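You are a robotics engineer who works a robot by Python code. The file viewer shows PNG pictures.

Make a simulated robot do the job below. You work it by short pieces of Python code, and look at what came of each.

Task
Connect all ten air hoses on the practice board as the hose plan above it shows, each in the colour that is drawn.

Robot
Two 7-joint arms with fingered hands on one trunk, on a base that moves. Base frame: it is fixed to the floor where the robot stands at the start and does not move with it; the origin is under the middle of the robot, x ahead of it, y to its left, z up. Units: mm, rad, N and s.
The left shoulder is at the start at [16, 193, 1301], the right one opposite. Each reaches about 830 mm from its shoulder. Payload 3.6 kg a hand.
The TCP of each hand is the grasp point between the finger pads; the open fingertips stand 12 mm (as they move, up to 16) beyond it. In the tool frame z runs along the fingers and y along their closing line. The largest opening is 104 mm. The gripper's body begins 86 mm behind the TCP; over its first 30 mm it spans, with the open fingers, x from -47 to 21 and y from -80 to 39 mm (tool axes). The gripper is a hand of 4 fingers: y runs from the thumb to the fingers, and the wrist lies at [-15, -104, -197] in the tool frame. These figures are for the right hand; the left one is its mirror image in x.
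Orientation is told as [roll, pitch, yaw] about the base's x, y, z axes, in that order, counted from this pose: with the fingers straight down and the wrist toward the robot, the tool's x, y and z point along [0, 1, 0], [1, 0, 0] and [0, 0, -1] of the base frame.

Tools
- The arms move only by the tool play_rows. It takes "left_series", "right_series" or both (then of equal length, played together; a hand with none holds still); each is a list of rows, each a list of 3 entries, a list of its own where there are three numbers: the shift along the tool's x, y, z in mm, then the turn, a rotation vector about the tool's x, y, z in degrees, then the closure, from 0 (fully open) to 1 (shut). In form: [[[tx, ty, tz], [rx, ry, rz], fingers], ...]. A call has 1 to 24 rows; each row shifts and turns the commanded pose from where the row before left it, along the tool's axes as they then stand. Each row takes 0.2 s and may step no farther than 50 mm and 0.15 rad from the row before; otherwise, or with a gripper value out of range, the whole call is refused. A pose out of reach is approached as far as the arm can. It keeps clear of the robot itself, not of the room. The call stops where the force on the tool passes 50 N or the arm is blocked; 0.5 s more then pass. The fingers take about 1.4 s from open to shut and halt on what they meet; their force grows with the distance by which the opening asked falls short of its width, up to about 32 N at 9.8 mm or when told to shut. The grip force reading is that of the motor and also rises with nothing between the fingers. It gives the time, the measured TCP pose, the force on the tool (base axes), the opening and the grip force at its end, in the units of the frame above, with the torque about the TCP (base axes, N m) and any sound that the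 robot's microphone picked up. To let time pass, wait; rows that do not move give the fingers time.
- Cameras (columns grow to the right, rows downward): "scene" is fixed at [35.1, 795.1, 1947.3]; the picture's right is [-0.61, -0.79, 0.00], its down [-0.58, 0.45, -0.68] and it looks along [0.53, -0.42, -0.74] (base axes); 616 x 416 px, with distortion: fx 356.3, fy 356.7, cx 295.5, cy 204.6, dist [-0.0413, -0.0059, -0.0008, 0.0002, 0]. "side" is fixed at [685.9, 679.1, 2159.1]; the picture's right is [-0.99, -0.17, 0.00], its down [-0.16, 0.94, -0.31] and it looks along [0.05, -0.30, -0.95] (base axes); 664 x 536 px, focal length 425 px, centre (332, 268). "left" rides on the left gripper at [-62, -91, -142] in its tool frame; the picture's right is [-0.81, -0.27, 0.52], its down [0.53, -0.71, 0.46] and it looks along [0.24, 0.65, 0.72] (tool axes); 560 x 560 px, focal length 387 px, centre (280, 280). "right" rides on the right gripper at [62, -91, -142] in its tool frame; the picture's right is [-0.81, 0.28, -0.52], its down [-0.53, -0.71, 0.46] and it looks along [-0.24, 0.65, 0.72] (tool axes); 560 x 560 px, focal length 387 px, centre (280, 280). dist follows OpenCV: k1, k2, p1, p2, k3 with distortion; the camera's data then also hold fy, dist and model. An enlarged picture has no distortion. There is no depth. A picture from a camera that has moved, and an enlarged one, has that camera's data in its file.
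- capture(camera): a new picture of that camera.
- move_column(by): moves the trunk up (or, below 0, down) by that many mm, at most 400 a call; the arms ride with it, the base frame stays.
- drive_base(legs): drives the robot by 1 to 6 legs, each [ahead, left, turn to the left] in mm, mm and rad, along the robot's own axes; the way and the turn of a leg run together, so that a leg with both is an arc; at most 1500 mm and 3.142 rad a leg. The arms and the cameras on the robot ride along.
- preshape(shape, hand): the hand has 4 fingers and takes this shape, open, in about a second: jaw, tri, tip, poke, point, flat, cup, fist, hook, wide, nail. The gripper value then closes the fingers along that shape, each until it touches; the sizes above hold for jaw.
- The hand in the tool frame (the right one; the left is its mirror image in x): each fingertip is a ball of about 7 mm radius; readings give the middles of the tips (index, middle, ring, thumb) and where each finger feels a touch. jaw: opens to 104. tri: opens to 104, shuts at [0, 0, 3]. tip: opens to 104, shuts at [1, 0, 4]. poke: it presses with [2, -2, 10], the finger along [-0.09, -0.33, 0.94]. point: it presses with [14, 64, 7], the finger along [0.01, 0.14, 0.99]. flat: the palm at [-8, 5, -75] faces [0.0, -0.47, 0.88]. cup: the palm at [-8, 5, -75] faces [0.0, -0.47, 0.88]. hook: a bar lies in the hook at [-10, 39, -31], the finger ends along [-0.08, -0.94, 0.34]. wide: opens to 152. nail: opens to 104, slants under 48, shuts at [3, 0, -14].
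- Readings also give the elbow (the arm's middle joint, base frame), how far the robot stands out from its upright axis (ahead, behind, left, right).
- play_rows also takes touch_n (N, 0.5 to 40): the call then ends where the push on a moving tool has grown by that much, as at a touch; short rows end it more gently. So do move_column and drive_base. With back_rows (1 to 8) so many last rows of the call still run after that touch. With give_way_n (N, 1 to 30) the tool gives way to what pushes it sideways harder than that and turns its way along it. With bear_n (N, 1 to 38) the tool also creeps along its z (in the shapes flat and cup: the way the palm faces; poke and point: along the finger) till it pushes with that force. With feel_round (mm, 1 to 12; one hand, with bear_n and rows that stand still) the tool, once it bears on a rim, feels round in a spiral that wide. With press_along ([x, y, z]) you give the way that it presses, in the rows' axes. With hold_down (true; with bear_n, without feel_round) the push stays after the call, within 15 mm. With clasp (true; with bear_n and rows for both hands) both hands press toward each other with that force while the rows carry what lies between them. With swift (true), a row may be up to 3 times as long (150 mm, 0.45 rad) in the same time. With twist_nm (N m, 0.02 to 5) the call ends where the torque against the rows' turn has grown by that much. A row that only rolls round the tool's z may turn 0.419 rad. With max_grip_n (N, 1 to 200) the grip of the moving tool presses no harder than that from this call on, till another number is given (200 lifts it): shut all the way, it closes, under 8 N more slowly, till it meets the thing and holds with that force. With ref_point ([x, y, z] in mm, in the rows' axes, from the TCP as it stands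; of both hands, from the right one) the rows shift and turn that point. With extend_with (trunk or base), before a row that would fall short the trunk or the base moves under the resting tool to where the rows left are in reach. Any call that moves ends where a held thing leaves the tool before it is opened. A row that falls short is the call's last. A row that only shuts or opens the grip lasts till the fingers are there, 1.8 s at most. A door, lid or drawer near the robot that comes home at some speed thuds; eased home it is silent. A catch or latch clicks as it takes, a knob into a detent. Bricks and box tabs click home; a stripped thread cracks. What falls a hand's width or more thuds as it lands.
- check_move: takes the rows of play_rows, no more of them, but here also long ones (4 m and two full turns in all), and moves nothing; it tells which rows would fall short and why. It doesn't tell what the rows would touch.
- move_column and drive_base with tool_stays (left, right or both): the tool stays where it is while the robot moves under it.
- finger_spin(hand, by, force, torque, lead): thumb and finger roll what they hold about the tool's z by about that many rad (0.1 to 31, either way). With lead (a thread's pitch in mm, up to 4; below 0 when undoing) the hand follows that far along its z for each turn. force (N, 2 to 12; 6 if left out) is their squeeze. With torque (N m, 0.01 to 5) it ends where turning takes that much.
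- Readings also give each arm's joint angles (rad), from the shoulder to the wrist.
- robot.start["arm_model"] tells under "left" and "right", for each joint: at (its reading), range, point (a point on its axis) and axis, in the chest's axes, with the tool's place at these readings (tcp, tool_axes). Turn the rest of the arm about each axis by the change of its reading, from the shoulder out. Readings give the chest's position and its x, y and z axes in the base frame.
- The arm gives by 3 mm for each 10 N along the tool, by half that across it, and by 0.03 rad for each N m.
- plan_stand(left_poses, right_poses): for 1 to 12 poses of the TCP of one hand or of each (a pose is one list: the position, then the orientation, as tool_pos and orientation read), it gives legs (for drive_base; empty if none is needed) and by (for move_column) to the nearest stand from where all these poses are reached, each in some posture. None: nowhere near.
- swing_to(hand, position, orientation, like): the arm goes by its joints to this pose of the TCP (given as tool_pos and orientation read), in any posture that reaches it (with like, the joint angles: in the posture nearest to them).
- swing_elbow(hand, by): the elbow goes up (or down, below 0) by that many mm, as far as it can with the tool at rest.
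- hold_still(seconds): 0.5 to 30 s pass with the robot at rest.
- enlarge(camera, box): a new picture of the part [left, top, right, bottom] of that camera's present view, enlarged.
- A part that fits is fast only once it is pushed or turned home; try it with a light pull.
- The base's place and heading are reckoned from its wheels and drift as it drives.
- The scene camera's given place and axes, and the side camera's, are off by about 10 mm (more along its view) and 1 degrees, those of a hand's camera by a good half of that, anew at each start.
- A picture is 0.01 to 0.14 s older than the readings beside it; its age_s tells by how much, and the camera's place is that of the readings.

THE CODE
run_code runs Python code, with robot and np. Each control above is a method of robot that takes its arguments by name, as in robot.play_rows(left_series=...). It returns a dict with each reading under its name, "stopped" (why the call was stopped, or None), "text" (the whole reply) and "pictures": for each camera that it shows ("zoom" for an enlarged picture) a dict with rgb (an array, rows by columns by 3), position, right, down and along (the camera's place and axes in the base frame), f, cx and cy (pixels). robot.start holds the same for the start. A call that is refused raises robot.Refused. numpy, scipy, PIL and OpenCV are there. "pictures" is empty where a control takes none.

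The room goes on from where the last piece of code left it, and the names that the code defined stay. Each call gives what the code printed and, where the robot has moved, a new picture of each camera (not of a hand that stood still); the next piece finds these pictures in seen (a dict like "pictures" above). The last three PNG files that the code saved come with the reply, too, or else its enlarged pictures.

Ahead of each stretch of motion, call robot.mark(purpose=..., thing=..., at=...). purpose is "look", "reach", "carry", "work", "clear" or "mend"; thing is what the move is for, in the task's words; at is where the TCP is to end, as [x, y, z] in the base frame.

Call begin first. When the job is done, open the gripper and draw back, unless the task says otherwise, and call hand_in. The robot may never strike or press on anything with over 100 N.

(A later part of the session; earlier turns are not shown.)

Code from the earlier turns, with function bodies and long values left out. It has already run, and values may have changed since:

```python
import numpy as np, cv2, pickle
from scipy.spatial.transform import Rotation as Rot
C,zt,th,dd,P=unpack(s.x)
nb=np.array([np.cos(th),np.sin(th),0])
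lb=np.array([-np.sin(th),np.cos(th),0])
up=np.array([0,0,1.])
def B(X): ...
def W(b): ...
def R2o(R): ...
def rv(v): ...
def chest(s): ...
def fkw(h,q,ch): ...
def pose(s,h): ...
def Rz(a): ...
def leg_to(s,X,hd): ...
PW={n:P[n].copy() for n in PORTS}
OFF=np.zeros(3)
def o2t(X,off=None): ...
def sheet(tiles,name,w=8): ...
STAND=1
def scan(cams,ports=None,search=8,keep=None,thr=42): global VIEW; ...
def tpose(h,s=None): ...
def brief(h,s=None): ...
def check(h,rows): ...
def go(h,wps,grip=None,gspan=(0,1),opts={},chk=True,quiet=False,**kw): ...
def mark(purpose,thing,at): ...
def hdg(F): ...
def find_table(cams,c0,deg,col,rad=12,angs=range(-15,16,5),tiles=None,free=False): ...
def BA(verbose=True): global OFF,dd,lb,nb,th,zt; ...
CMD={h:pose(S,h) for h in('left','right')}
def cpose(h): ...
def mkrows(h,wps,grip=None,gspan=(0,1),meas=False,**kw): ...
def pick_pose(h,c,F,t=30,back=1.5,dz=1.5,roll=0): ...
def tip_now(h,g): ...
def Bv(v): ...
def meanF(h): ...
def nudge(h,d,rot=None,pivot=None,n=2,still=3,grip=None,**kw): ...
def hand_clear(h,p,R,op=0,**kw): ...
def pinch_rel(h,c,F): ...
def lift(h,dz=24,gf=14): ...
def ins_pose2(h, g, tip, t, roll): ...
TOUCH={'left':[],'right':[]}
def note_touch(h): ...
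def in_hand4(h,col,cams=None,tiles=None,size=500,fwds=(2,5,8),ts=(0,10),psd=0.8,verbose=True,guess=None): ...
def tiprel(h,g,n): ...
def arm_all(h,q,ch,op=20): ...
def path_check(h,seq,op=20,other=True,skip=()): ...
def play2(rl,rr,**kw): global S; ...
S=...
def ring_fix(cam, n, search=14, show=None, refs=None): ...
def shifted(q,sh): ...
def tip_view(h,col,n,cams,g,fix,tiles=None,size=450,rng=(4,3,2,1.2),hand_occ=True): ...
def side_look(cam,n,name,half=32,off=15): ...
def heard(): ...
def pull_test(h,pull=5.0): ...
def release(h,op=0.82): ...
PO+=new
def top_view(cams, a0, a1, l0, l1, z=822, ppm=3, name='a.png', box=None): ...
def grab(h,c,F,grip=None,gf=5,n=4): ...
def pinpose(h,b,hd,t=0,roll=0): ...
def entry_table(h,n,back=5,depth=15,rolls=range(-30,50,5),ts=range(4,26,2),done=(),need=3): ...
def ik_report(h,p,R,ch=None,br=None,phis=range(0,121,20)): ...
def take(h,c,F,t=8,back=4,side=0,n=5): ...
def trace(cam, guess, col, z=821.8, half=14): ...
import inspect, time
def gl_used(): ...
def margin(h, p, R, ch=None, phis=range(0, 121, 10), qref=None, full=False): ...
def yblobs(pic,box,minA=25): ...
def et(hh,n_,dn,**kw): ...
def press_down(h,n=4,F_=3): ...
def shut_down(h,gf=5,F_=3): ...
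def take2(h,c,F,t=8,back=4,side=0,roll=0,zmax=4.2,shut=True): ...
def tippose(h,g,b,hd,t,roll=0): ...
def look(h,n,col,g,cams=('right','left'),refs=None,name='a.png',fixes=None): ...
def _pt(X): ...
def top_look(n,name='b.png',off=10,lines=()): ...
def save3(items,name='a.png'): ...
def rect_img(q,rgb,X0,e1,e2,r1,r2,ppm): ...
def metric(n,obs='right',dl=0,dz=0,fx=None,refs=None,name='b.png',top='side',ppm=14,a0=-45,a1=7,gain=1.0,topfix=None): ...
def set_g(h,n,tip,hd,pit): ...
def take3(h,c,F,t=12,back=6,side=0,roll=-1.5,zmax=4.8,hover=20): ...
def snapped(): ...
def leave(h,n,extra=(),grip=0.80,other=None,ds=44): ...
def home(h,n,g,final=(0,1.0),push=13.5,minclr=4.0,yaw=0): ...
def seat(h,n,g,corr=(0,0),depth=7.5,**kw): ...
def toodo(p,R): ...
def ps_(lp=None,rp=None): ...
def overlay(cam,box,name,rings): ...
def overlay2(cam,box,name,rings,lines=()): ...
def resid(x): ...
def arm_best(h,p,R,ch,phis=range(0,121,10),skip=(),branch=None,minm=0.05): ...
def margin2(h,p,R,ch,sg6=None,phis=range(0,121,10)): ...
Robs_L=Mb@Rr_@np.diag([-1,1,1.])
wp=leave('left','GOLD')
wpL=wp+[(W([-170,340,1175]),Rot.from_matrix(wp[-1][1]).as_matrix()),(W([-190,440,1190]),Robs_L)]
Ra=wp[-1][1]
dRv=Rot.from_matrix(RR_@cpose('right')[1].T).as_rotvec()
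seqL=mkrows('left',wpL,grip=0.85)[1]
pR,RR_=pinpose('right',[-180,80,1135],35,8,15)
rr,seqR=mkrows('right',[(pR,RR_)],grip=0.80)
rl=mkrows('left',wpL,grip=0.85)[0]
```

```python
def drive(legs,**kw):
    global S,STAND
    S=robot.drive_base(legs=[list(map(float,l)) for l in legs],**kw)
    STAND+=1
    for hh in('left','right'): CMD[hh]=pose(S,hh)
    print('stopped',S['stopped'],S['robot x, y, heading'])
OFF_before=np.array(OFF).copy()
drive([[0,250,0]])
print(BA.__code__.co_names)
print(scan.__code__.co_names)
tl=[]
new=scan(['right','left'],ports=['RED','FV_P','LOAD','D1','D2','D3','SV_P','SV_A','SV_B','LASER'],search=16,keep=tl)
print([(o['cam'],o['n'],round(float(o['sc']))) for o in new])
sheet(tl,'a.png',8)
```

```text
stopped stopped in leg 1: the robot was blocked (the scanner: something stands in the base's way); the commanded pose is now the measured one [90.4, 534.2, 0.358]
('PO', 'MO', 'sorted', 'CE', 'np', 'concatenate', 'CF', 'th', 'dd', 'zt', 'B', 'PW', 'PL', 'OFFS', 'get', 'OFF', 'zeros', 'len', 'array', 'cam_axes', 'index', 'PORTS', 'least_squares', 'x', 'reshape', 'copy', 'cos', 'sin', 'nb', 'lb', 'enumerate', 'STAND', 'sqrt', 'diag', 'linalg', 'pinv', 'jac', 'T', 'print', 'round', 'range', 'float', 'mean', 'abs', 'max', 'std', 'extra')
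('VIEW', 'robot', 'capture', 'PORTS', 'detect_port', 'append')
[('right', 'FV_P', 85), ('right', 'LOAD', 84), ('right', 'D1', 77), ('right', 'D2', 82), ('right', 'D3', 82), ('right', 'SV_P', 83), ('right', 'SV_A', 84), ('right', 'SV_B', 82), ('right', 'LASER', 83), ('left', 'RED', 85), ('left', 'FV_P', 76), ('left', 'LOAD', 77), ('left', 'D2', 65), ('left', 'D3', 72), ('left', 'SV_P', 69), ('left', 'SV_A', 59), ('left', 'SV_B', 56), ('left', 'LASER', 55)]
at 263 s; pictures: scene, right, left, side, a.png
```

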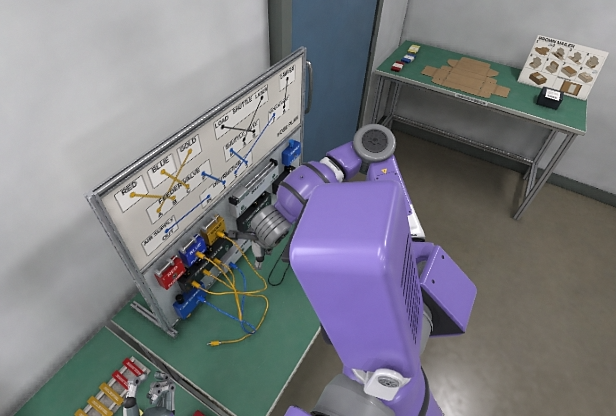

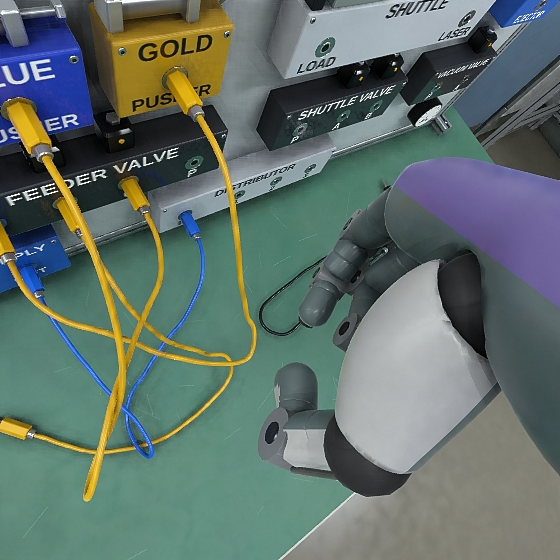

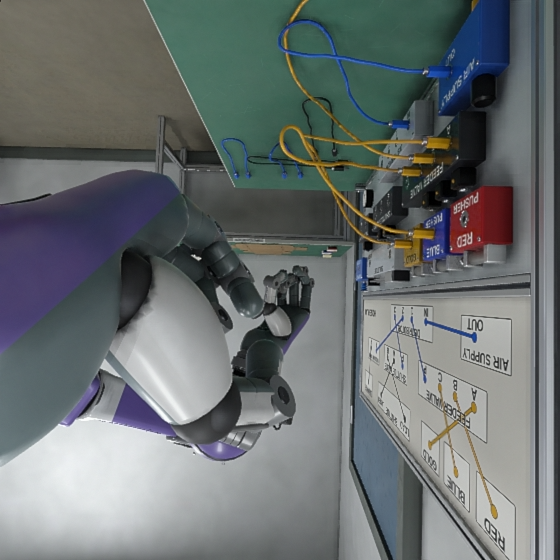

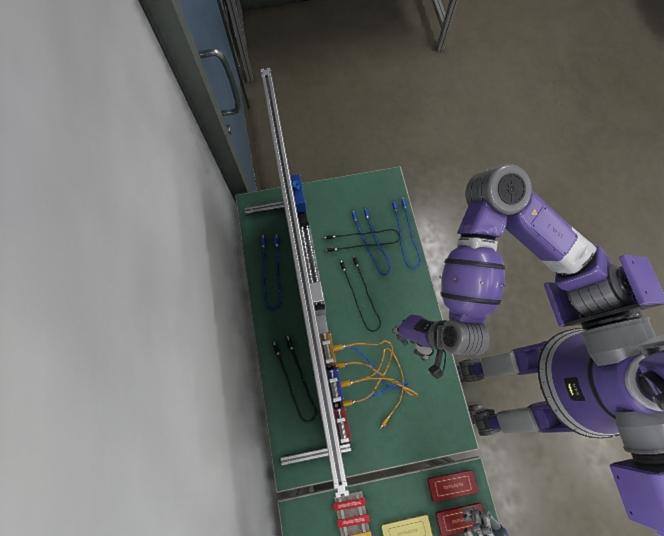

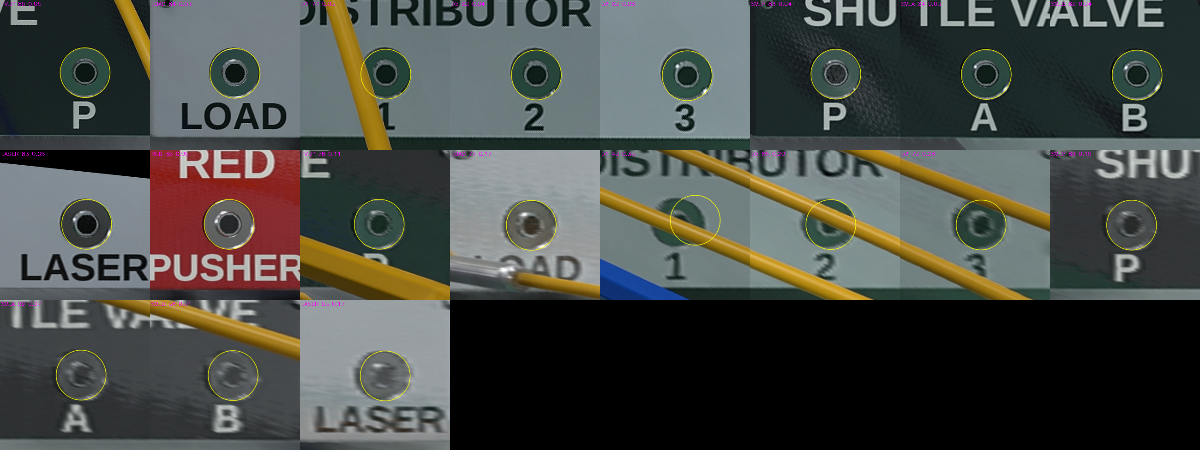

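```python
PO+=[o for o in new if o['cam']=='right' or o['n'] in('RED','FV_P','LOAD')]
PW_old={k:v.copy() for k,v in PW.items()}
BA()
print(OFF,max(np.linalg.norm(PW[k]-PW_old[k]) for k in PW))
bx,by,bh=S['robot x, y, heading']; print(B(o2t(np.array([bx,by,0.]))))
h='right'
tl=[]
c1,F1=find_table(['side'],W([-117,471,zt]),38,'Y',tiles=tl)
pk,Rk=pick_pose(h,c1,F1,t=12,back=6,roll=-1.5)
wpR=[pinpose(h,[-215,470,1080],38,10,8),pinpose(h,[-165,505,950],38,12,0),(pk+up*45,Rk)]
for w_ in wpR+[(pk,Rk)]: print(margin2(h,*w_,chest(S)),hand_clear(h,*w_,20)[0])
rr=mkrows(h,wpR,grip=0.80)[0]; print(len(rr),check(h,rr)[0])
pobs=W([-124,690,1054])
rl=mkrows('left',[(pobs,Robs_L)],ds=20)[0]; print(len(rl),check('left',rl)[0])
```

```text
CE {'left': array([ 4.96,  2.13, -9.72, -0.3 , -0.28,  0.43]), 'right': array([-2.71, -1.51, 11.74,  0.26, -0.53,  0.16])} sd [0.33 0.29 0.35 0.05 0.05 0.05 0.4  0.4  0.39 0.05 0.05 0.05]
th,dd,zt 0.3482 851.2 825.5 D3 [  0.    59.52 881.07] OFF [-1.57 -1.37 -6.71]
rms [0.045, 0.037, 0.09] max 0.19 view sd [0.36 0.55 0.42 0.4  0.43 0.29] extra [-0.33  0.31 -1.27 -0.8  -1.3 ]
[-1.57 -1.37 -0.01] 0.21536235682893135
[-583.49  472.59    0.  ]
plug [-116.27  471.21  825.47] hdg 39.6 pitch -0.0 roll -0 score 0.93 inl 127/134
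(110, [2.01, 0.24, -1.9, 2.12, -1.82, 1.64, -0.29], 0.36, (224.0, 'PANEL', 'upper'), 90, 120) (156.4, 'plugBLUE', 'iPIP')
(100, [1.6, 0.07, -1.98, 1.72, -2.25, 1.7, -0.36], 0.31, (196.4, 'plugBLUE', 'fore'), 0, 120) (109.5, 'plugFV_A', 'iPIP')
(100, [1.45, 0.12, -2.03, 1.49, -2.45, 1.51, -0.49], 0.41, (161.0, 'plugBLUE', 'fore'), 0, 120) (42.9, 'TABLE', 'th')
(100, [1.36, 0.08, -2.07, 1.34, -2.5, 1.43, -0.49], 0.36, (141.9, 'TABLE', 'fore'), 0, 120) (-2.1, 'TABLE', 'th')
11 True
9 True
at 263 s; pictures: scene, side, 1158_zoom.png
```

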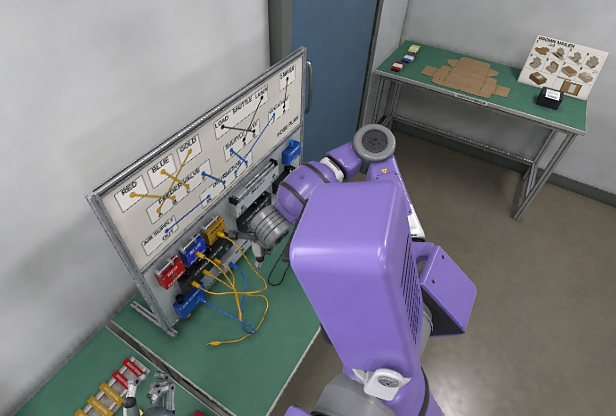

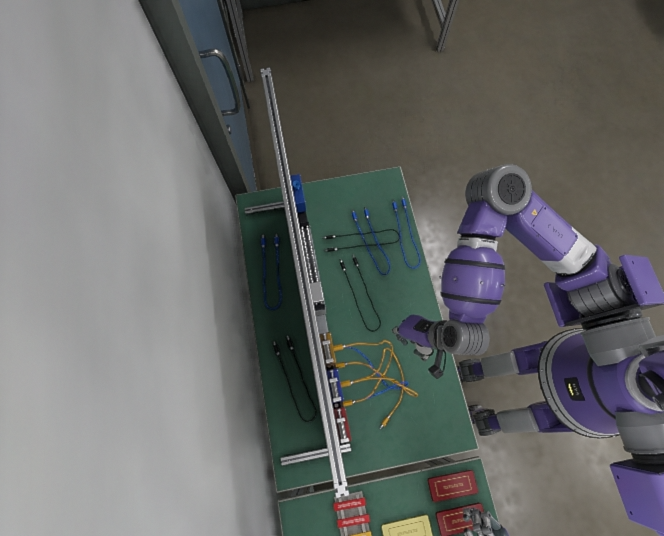

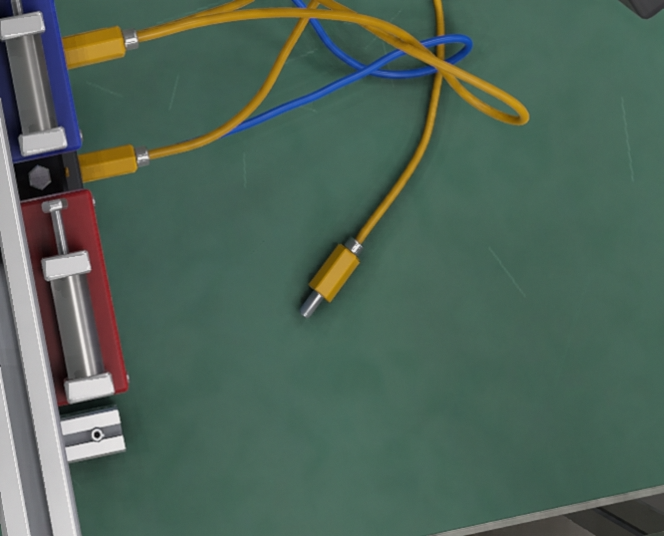

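```python
mark('reach','yellow hose',pk)
play2(rl,rr)
brief('left'); brief('right')
tl=[]
c1,F1=find_table(['right'],c1,hdg(F1),'Y',rad=6,angs=range(-6,7,3),tiles=tl)
print(pinch_rel(h,c1,F1))
sheet(tl,'a.png',3)
```

```text
left t 265.5 tcp [-123.78  688.62 1055.1 ] F(a,l,z) [0.29 0.21 0.  ] w 17.4 gf 0.0 tips [-2.7, 16.2, -13.8] [-3.3, -16.3, -14.4] q [ 0.46  0.92 -0.39  1.44  2.43 -1.22  2.08] el [-489.  906. 1114.] stopped: None
   | left joints allow a turn about the tool's z of: [2.269, -1.047] | right joints allow a turn about the tool's z of: [4.712, -0.873] | stops so far: 1
right t 265.5 tcp [-122.1   468.95  856.6 ] F(a,l,z) [ 1.07 -0.29  0.2 ] w 21.2 gf 0.1 tips [3.6, 18.0, -14.1] [3.6, -18.2, -15.2] q [ 1.51  0.08 -2.13  1.5  -2.37  1.46 -0.43] el [-269.  279. 1209.] stopped: None
   | left joints allow a turn about the tool's z of: [2.269, -1.047] | right joints allow a turn about the tool's z of: [4.712, -0.873] | stops so far: 1
plug [-116.93  470.02  825.47] hdg 39.6 pitch -0.0 roll -1 score 0.78 inl 101/131
[-4.98  2.35 45.92]
at 265 s; pictures: scene, right, left, side, a.png
```

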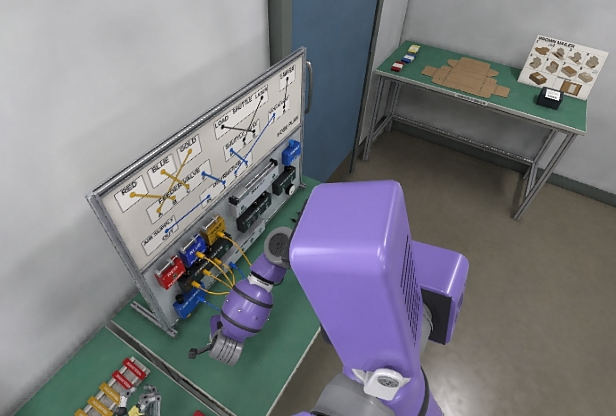

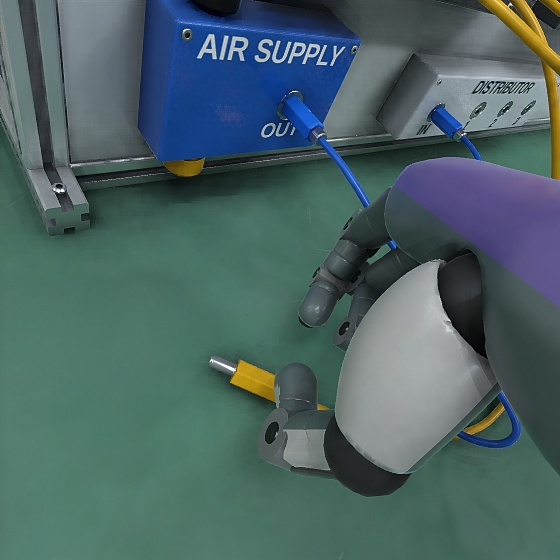

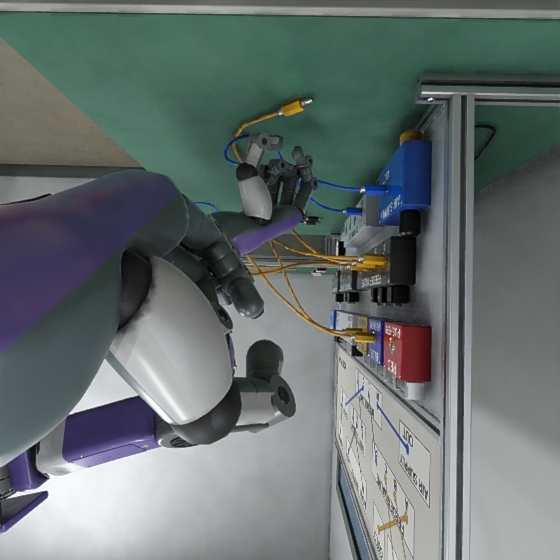

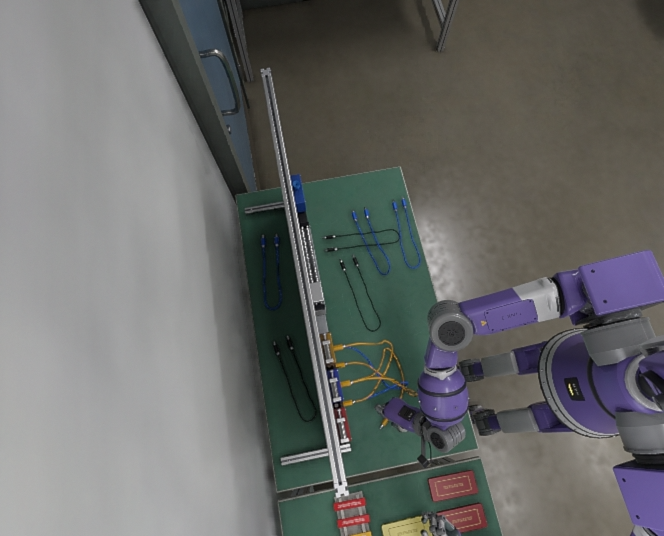

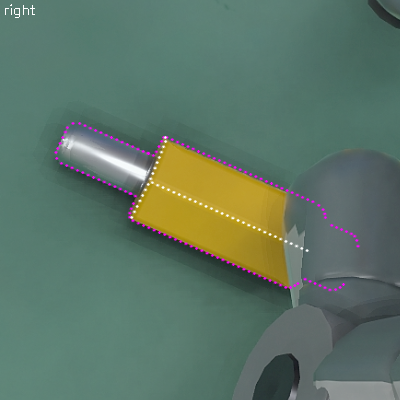

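```python
ok=take3(h,c1,F1)
save3([('left',c1,35),('right',c1,35)],'a.png')
```

```text
low: pinch rel [-5.6 -3.7  2.2] [-0.1, -0.3, 1.5] None
OFF TARGET
at 267 s; pictures: scene, right, side, a.png
```

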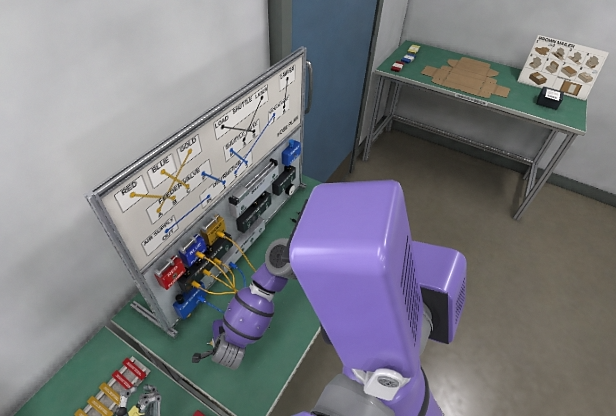

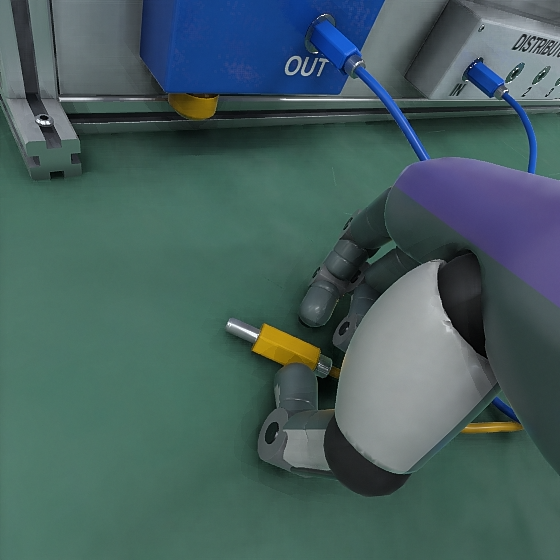

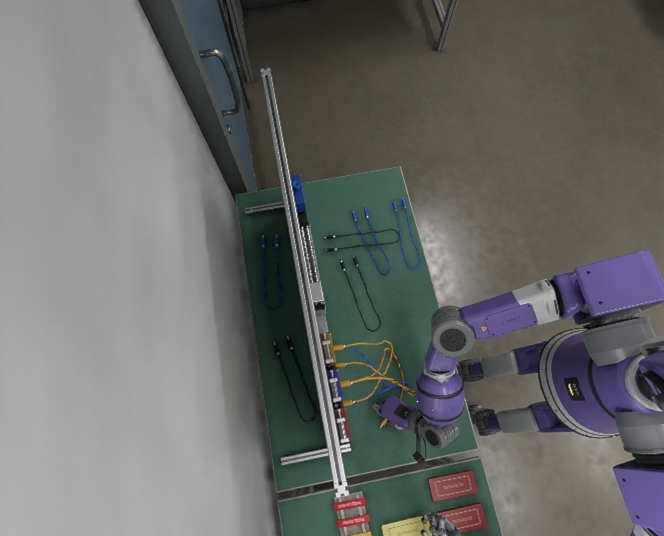

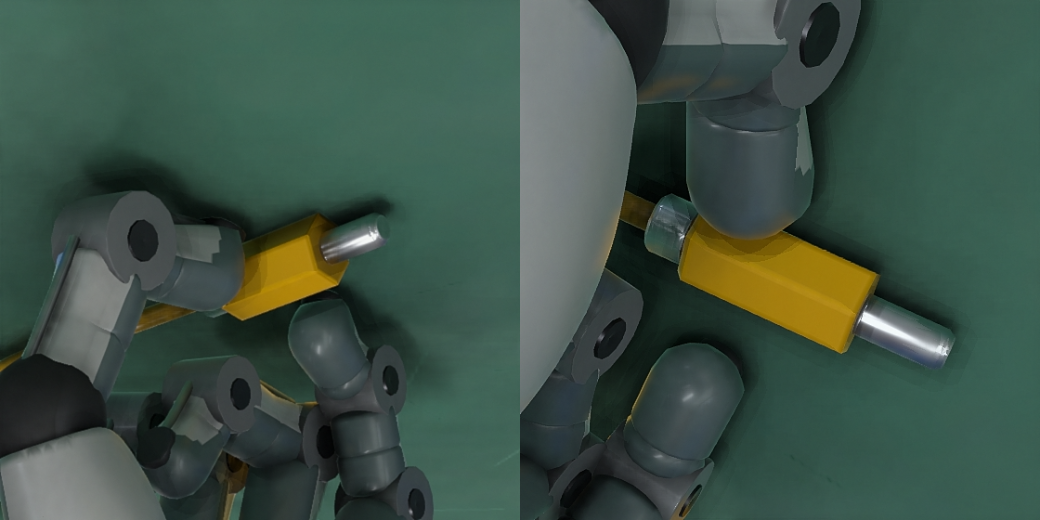

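```python
press_down(h,3)
print(np.round(pinch_rel(h,c1,F1),1),meanF(h),S.get(h+'_touch'))
shut_down(h)
print('shut: pinch rel',np.round(pinch_rel(h,c1,F1),1),'w',S[h+'_grip_width'],'gf',S[h+'_gripper_force'],S[h+'_fingertips'][0],S[h+'_fingertips'][3],S.get(h+'_touch'))
save3([('left',c1,35),('right',c1,35)],'a.png')
```

```text
[-4.8 -3.3  2.9] [-0.39  0.44  3.15] [None, None, None, [-2.1, -19.5, -7.8]]
shut: pinch rel [-5.5 -4.6  2.7] w 7.3 gf 4.5 [3.5, 9.7, -13.6] [3.4, -13.8, -14.5] [[3.2, 4.6, -9.8], None, None, [1.5, -8.1, -12.0]]
at 269 s; pictures: scene, right, side, a.png
```

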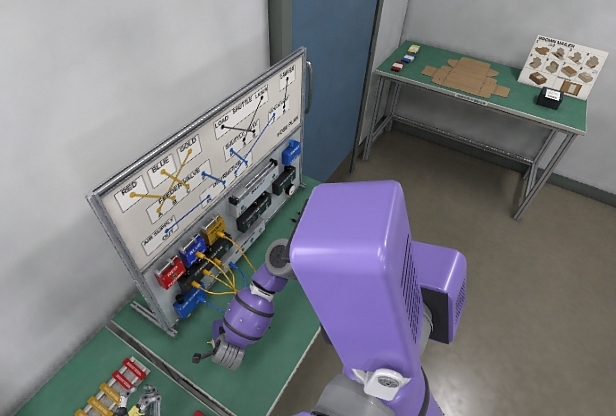

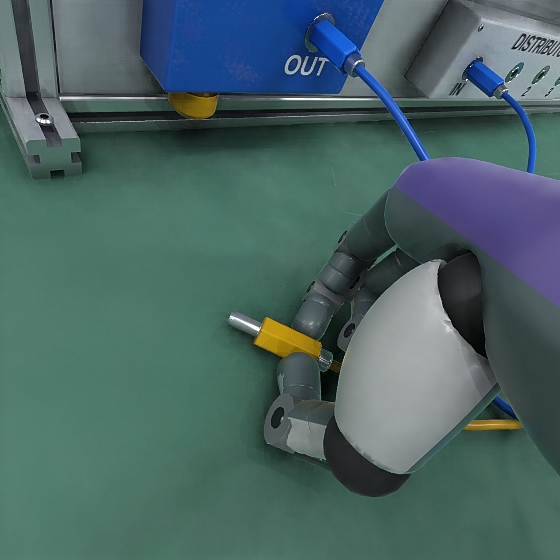

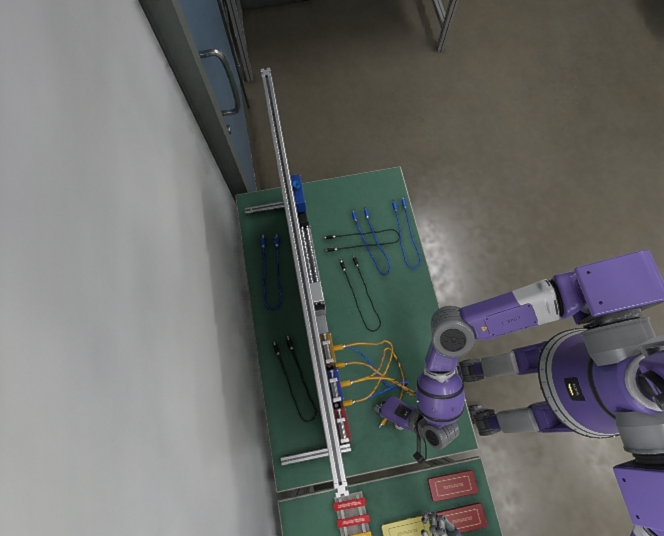

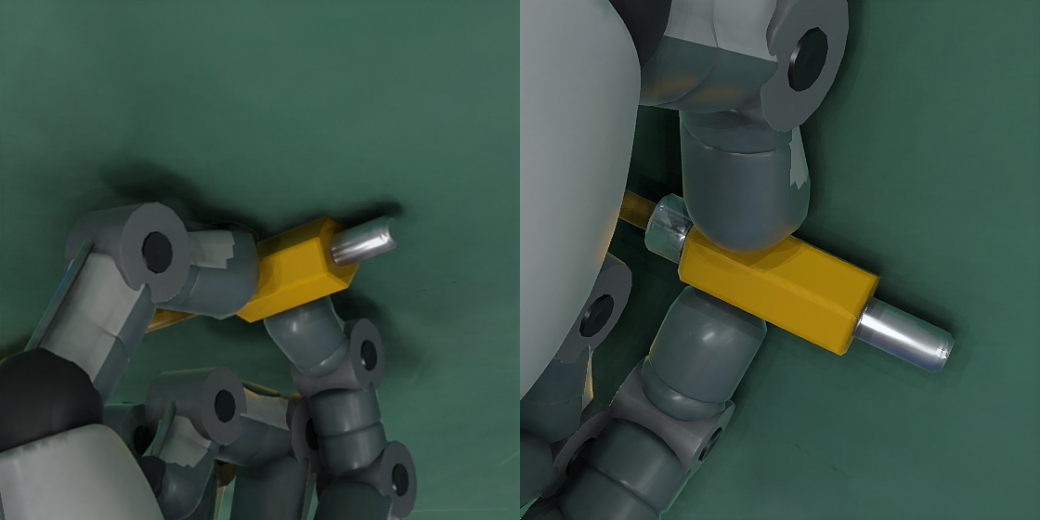

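```python
n_='RED'
mark('carry','yellow hose',PW[n_]-nb*15)
lift(h,dz=16,gf=14)
wp=[pinpose(h,[-235,495,855],42,12,0),pinpose(h,[-225,510,990],40,12,8)]
for w_ in wp: print(margin2(h,*w_,chest(S)),path_check(h,[w_],op=10)[1])
go(h,wp,ds=26)
TOUCH[h]=[];note_touch(h)
tl=[]
g=in_hand4(h,'Y',tiles=tl,fwds=(3,6,9))
sheet(tl,'a.png',3)
save3([('left',W([-150,400,920]),150),('scene',W([-150,400,920]),150)],'b.png')
```

```text
right t 270.4 tcp [-118.75  464.19  828.7 ] F(a,l,z) [-0.6   0.11  0.6 ] w 5.3 gf 5.9 tips [4.4, 9.4, -12.5] [3.4, -13.1, -14.8] q [ 1.46  0.06 -2.16  1.41 -2.41  1.41 -0.43] el [-269.  284. 1191.] stopped: None
   | right_touch: [[1.8, 3.5, -9.0], -, -, [3.8, -8.1, -10.3]] | right joints allow a turn about the tool's z of: [4.712, -0.698] | stops so far: 1
(100, [1.44, 0.01, -2.19, 1.74, -2.42, 1.64, -0.17], 0.37, (171.0, 'TABLE', 'fore'), 0, 120) (133, 'cam', 'rPIP', 0)
(100, [1.71, 0.13, -1.93, 1.99, -2.11, 1.69, -0.23], 0.31, (214.4, 'PANEL', 'upper'), 80, 120) (151, 'cam', 'rPIP', 0)
right t 273.2 tcp [-226.92  511.31  975.  ] F(a,l,z) [ 0.   -0.85 -0.5 ] w 4.9 gf 5.8 tips [4.8, 8.3, -12.2] [3.4, -13.1, -14.8] q [ 1.66  0.14 -1.88  1.99 -2.15  1.74 -0.27] el [-255.  262. 1256.] stopped: None
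   | right_touch: [[2.9, 2.8, -8.9], -, -, [4.5, -8.2, -10.4]] | right joints allow a turn about the tool's z of: [4.712, -1.047] | stops so far: 1
   rows 12 err [-0.6 -0.7 -0.4] [-0.16  0.12  0.19]
in hand ['right'] seat [ 3.3  -2.7  -9.65] c [11.11 -0.98 -9.3 ] tip [35.76 -0.84 -5.11] tilt 9.7 yaw 0.3 | tip world [-200.39  532.53  987.31] hdg 39.5 pitch 2.1 score 143 inl 121/172
    runners-up [(143, -0.1), (143, -0.1), (142, -0.1), (142, -0.1), (142, -0.0)]
at 273 s; pictures: scene, right, side, a.png, b.png
```

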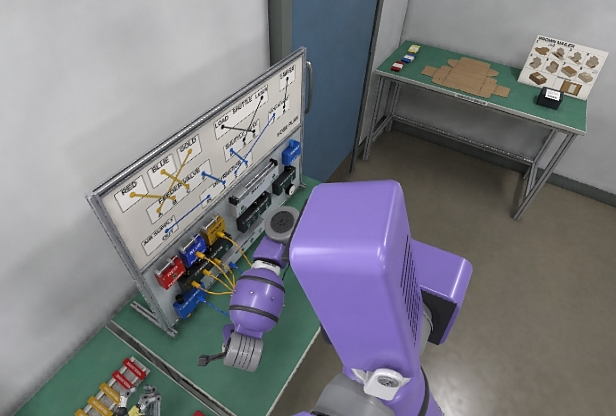

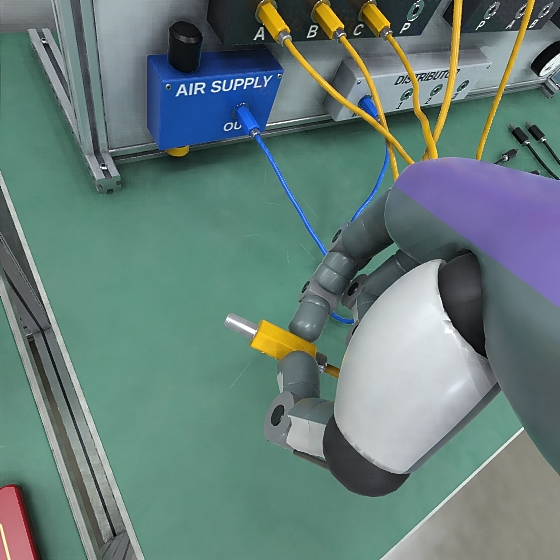

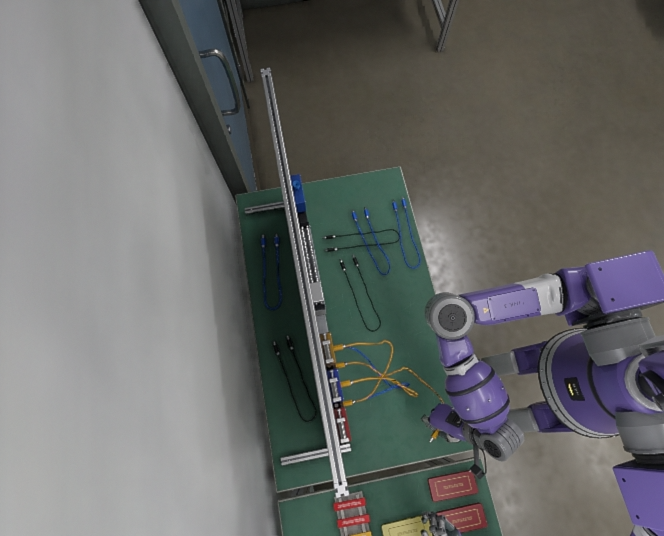

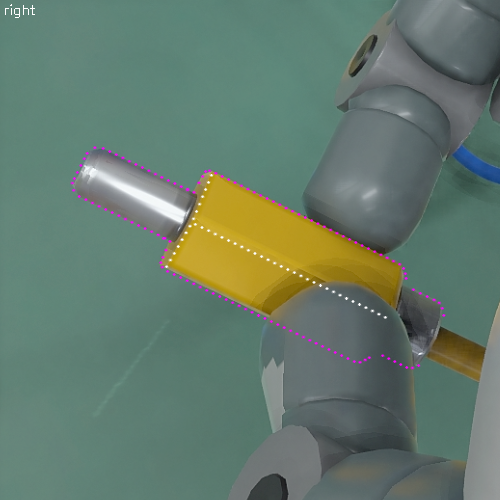

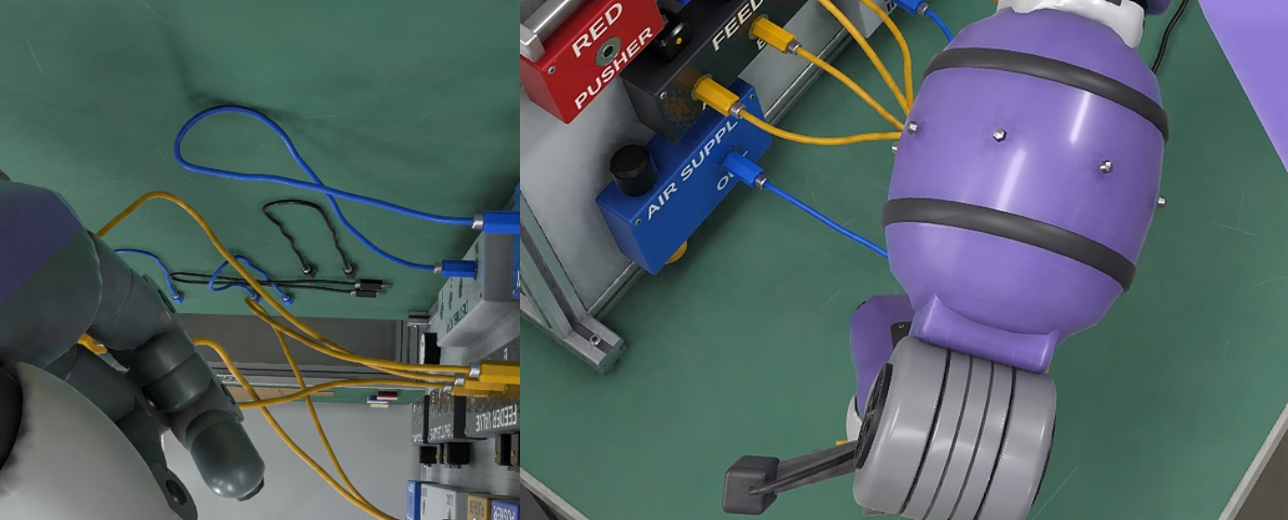

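```python
TR=(12,15)
pp,RR=ins_pose2(h,g,PW[n_]-nb*14+up*3.0,*TR)
wp=[tippose(h,g,[-120,490,1075],22,12,12),(pp-nb*30+up*0+lb*5,rv(up*np.radians(5))@RR),(pp,RR)]
for w_ in wp: print(margin2(h,*w_,chest(S)),hand_clear(h,*w_,8)[0],path_check(h,[w_],op=10)[1])
go(h,wp,ds=28)
TOUCH[h]=[]; note_touch(h)
print('by pose',tiprel(h,g,n_))
fx=metric(n_,obs='left',refs=['RED'],name='a.png',ppm=18)
```

```text
(110, [1.98, 0.21, -1.9, 1.83, -1.74, 1.6, -0.25], 0.41, (194.8, 'PANEL', 'fore'), 80, 120) (114.7, 'plugBLUE', 'iPIP') (168, 'thIP', 'iDIP', 0)
(110, [1.96, 0.21, -1.91, 1.5, -1.66, 1.59, -0.29], 0.41, (119.2, 'PANEL', 'fore'), 80, 120) (49.5, 'plugBLUE', 'iPIP') (199, 'thIP', 'iDIP', 0)
(110, [1.94, 0.16, -1.91, 1.32, -1.65, 1.6, -0.33], 0.4, (89.6, 'PANEL', 'fore'), 80, 120) (29.8, 'plugBLUE', 'iPIP') (214, 'thIP', 'iDIP', 0)
right t 275.7 tcp [ -48.24  446.38 1064.9 ] F(a,l,z) [ 0.24 -0.51 -0.6 ] w 4.8 gf 6.2 tips [4.2, 8.1, -13.2] [3.9, -13.2, -14.7] q [ 1.83  0.18 -1.76  1.32 -1.78  1.71 -0.35] el [-249.  250. 1316.] stopped: None
   | right_touch: [[1.7, 2.8, -9.3], -, -, [2.1, -8.1, -10.3]] | right joints allow a turn about the tool's z of: [3.491, -3.491] | stops so far: 1
   rows 10 err [-0.2 -0.4 -3.9] [-0.29  0.19 -0.03]
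by pose [-14.28  -0.33  -1.05]
ring fix left [('RED', 72)] [-1.52 -0.62 -2.05]
at 276 s; pictures: scene, right, side, a.png
```

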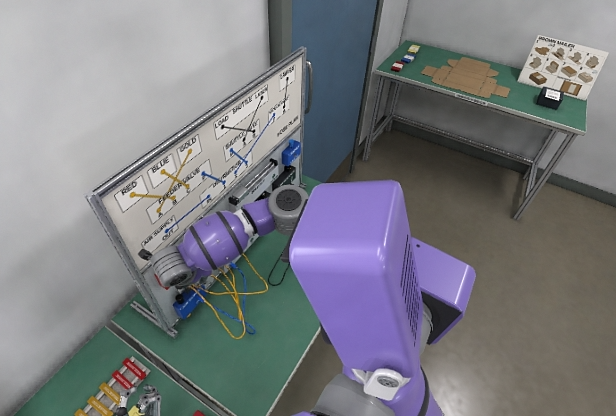

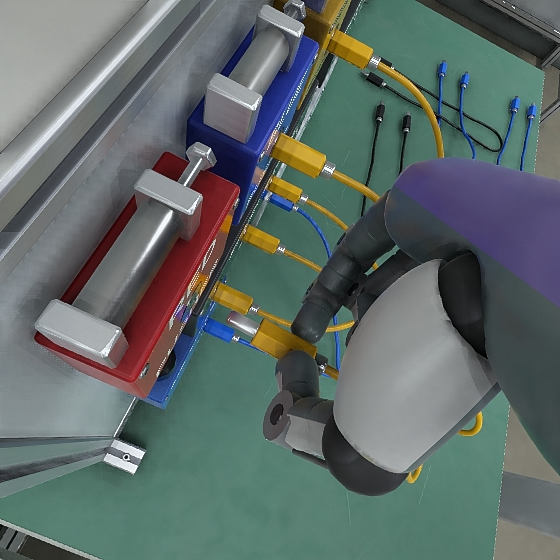

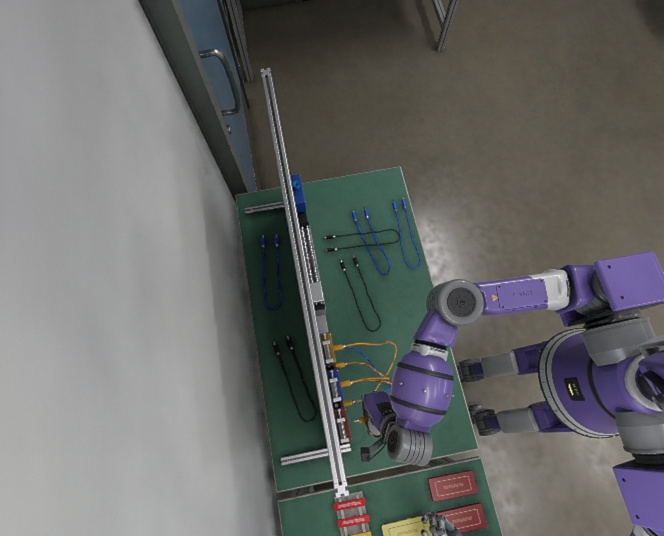

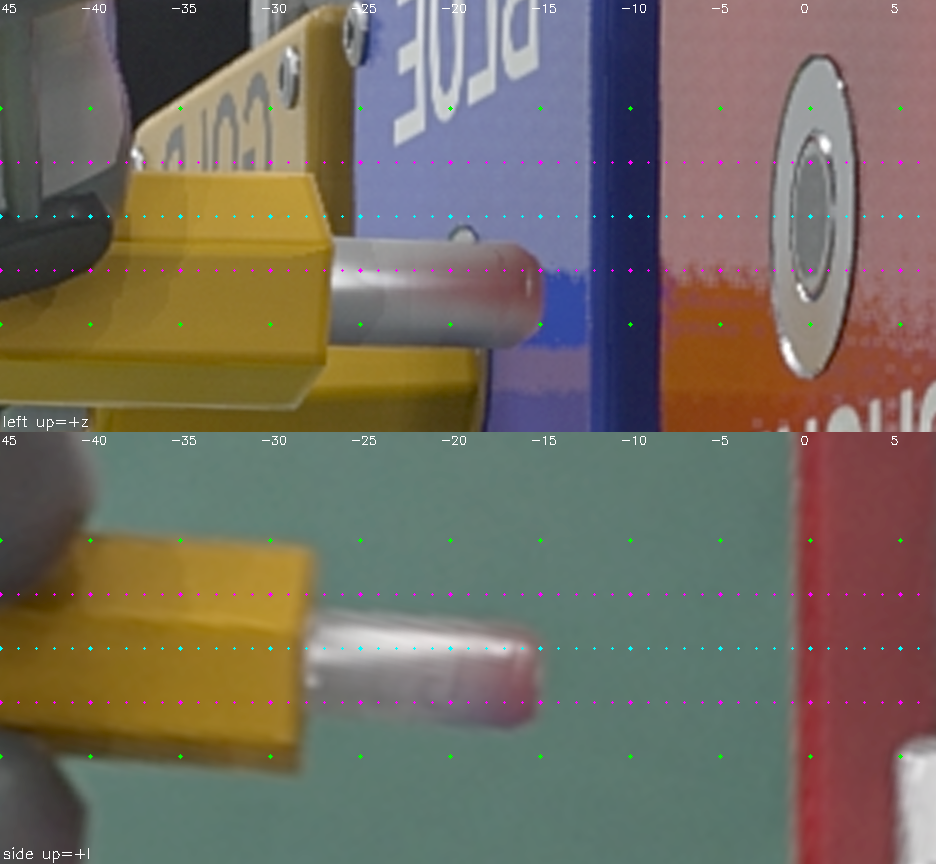

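```python
g=set_g(h,n_,[-15,-2.0,-4.4],-3.5,-1)
mark('work','yellow hose',tpose(h)[0]+nb*28)
nudge(h,[11.5,1.9,3.9],rot=[0,-0.5,3],pivot=tip_now(h,g),n=3,still=2)
print('by pose',tiprel(h,g,n_))
fx=metric(n_,obs='left',refs=['RED'],name='a.png',ppm=18)
```

```text
moved [11.45 -1.04  5.2 ] F [ 0.37  0.   -0.13] gf 6.5 w 4.8 tips [4.2, 8.1, -13.2] [3.9, -13.2, -14.7]  []
by pose [-3.46 -1.51  1.01]
ring fix left [] [ 0. -0.  0.]
at 277 s; pictures: scene, right, side, a.png
```

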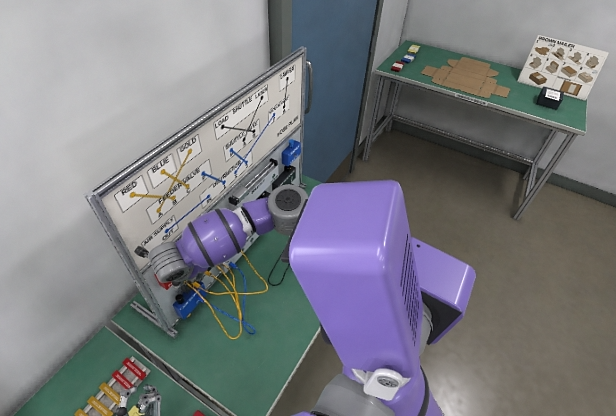

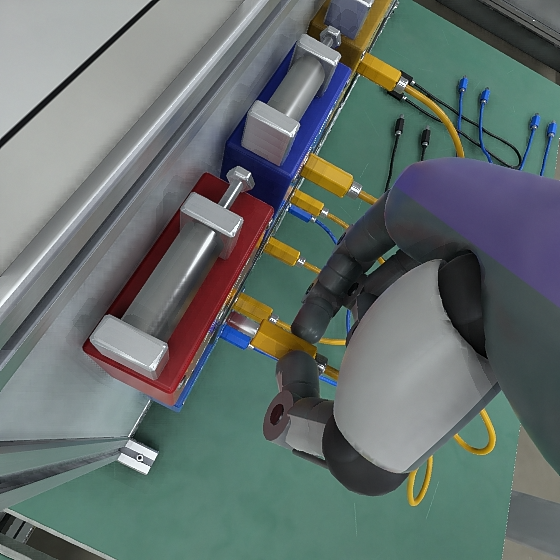

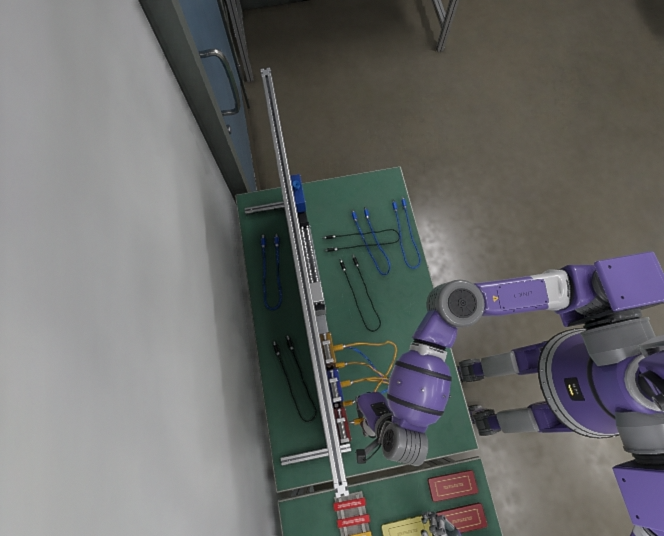

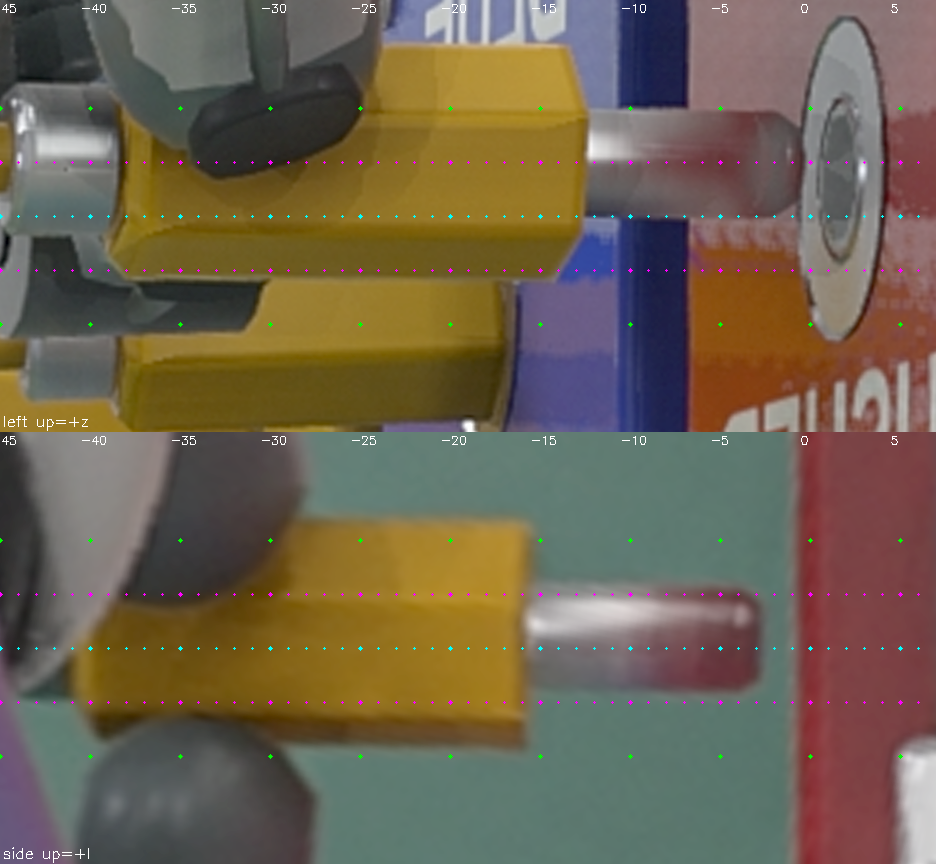

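```python
g=set_g(h,n_,[-2.7,0,0.8],-0.5,0)
ok=seat(h,n_,g,corr=(0,-0.7),final=(0,0.2))
print(ok)
fx=metric(n_,obs='left',fx=Bv(np.array([-1.5,-0.6,-2.05])),name='a.png',ppm=14)
```

```text
moved [10.06  0.96  0.4 ] F [-3.45 -0.54 -0.63] gf 14.0 w 4.9 tips [4.2, 8.1, -13.2] [3.0, -13.5, -14.2]  []
entered by pose [7.36 0.91 1.19] stopped None
lean 0.0 [(5.6, 'PANEL', 'cam')]
moved [ 7.63 -0.7  -1.2 ] F [-12.66  -1.    -2.03] gf 32.1 w 3.5 tips [4.2, 8.1, -13.2] [1.4, -11.8, -13.6]  ['heard: snap']
by pose [15.01  0.29 -0.07] [(7.4, 'PANEL', 'cam'), (9.9, 'BLUE', 'iPIP'), (10.3, 'RED', 'i')]
True
at 280 s; pictures: scene, right, side, a.png
```

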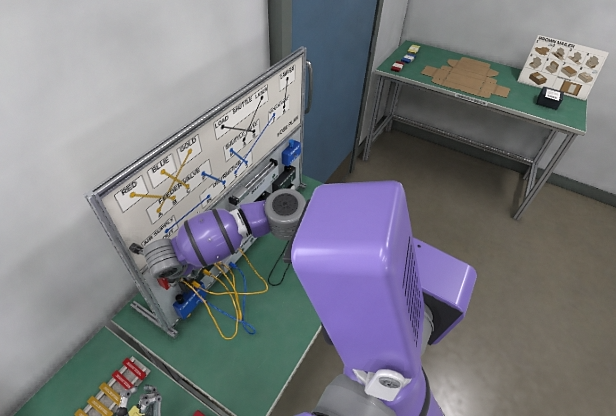

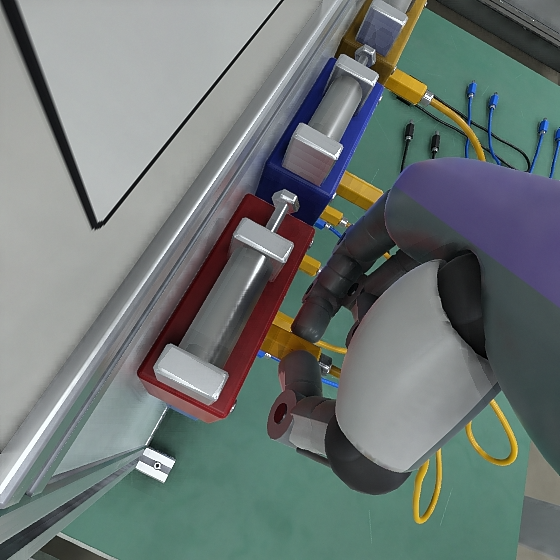

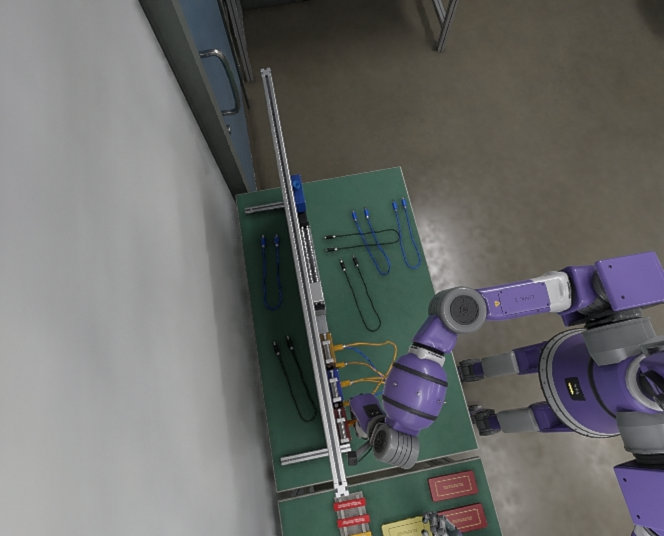

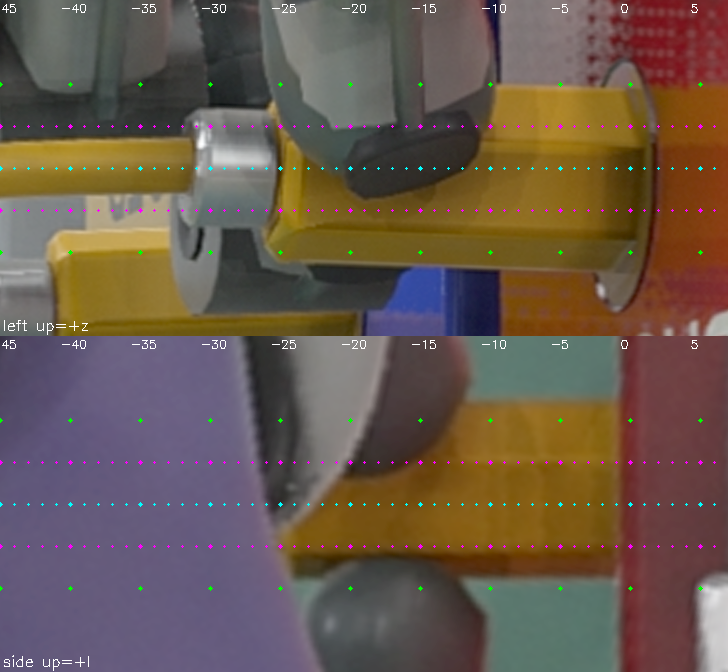

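```python
wp_leave=leave('right','RED')
bx,by_,bh=S['robot x, y, heading']
Rb=Rz(bh); Pb=np.array([bx,by_,0.])
# pose of the left hand for a stretched arm: wrist given in robot axes
qs_=np.array([1.4,0.0,-1.5,0.3,1.0,-0.5,2.0])
pf,Rf,pts_,_=fkw('left',qs_,chest(S))
print(Rb.T@(pts_[5]-Pb),Rb.T@(pts_[1]-Pb))
def probe(x,z,y=193):
    wr=Pb+Rb@np.array([x,y,z]); p=wr-Rf@np.array([15,-104,-197.])
    r=robot.plan_stand(left_poses=[list(map(float,p))+list(map(float,R2o(Rf)))])
    return r['legs'],r['by']
t0=time.time(); print(probe(560,1300),time.time()-t0); print(probe(640,1100),time.time()-t0)
```

```text
moved [-0.73  0.91  0.8 ] F [ 3.71 -0.11 -2.62] gf 32.1 w 3.2 tips [4.2, 8.1, -13.2] [2.8, -12.0, -13.7]  []
[ 578.33  105.18 1091.5 ] [  19.05  190.37 1297.08]
([[75.0, -150.0, 0.0]], -100.0) 1.0952026844024658
([[225.0, -225.0, 0.0]], -100.0) 2.203317403793335
at 283 s; pictures: scene, right, side
```

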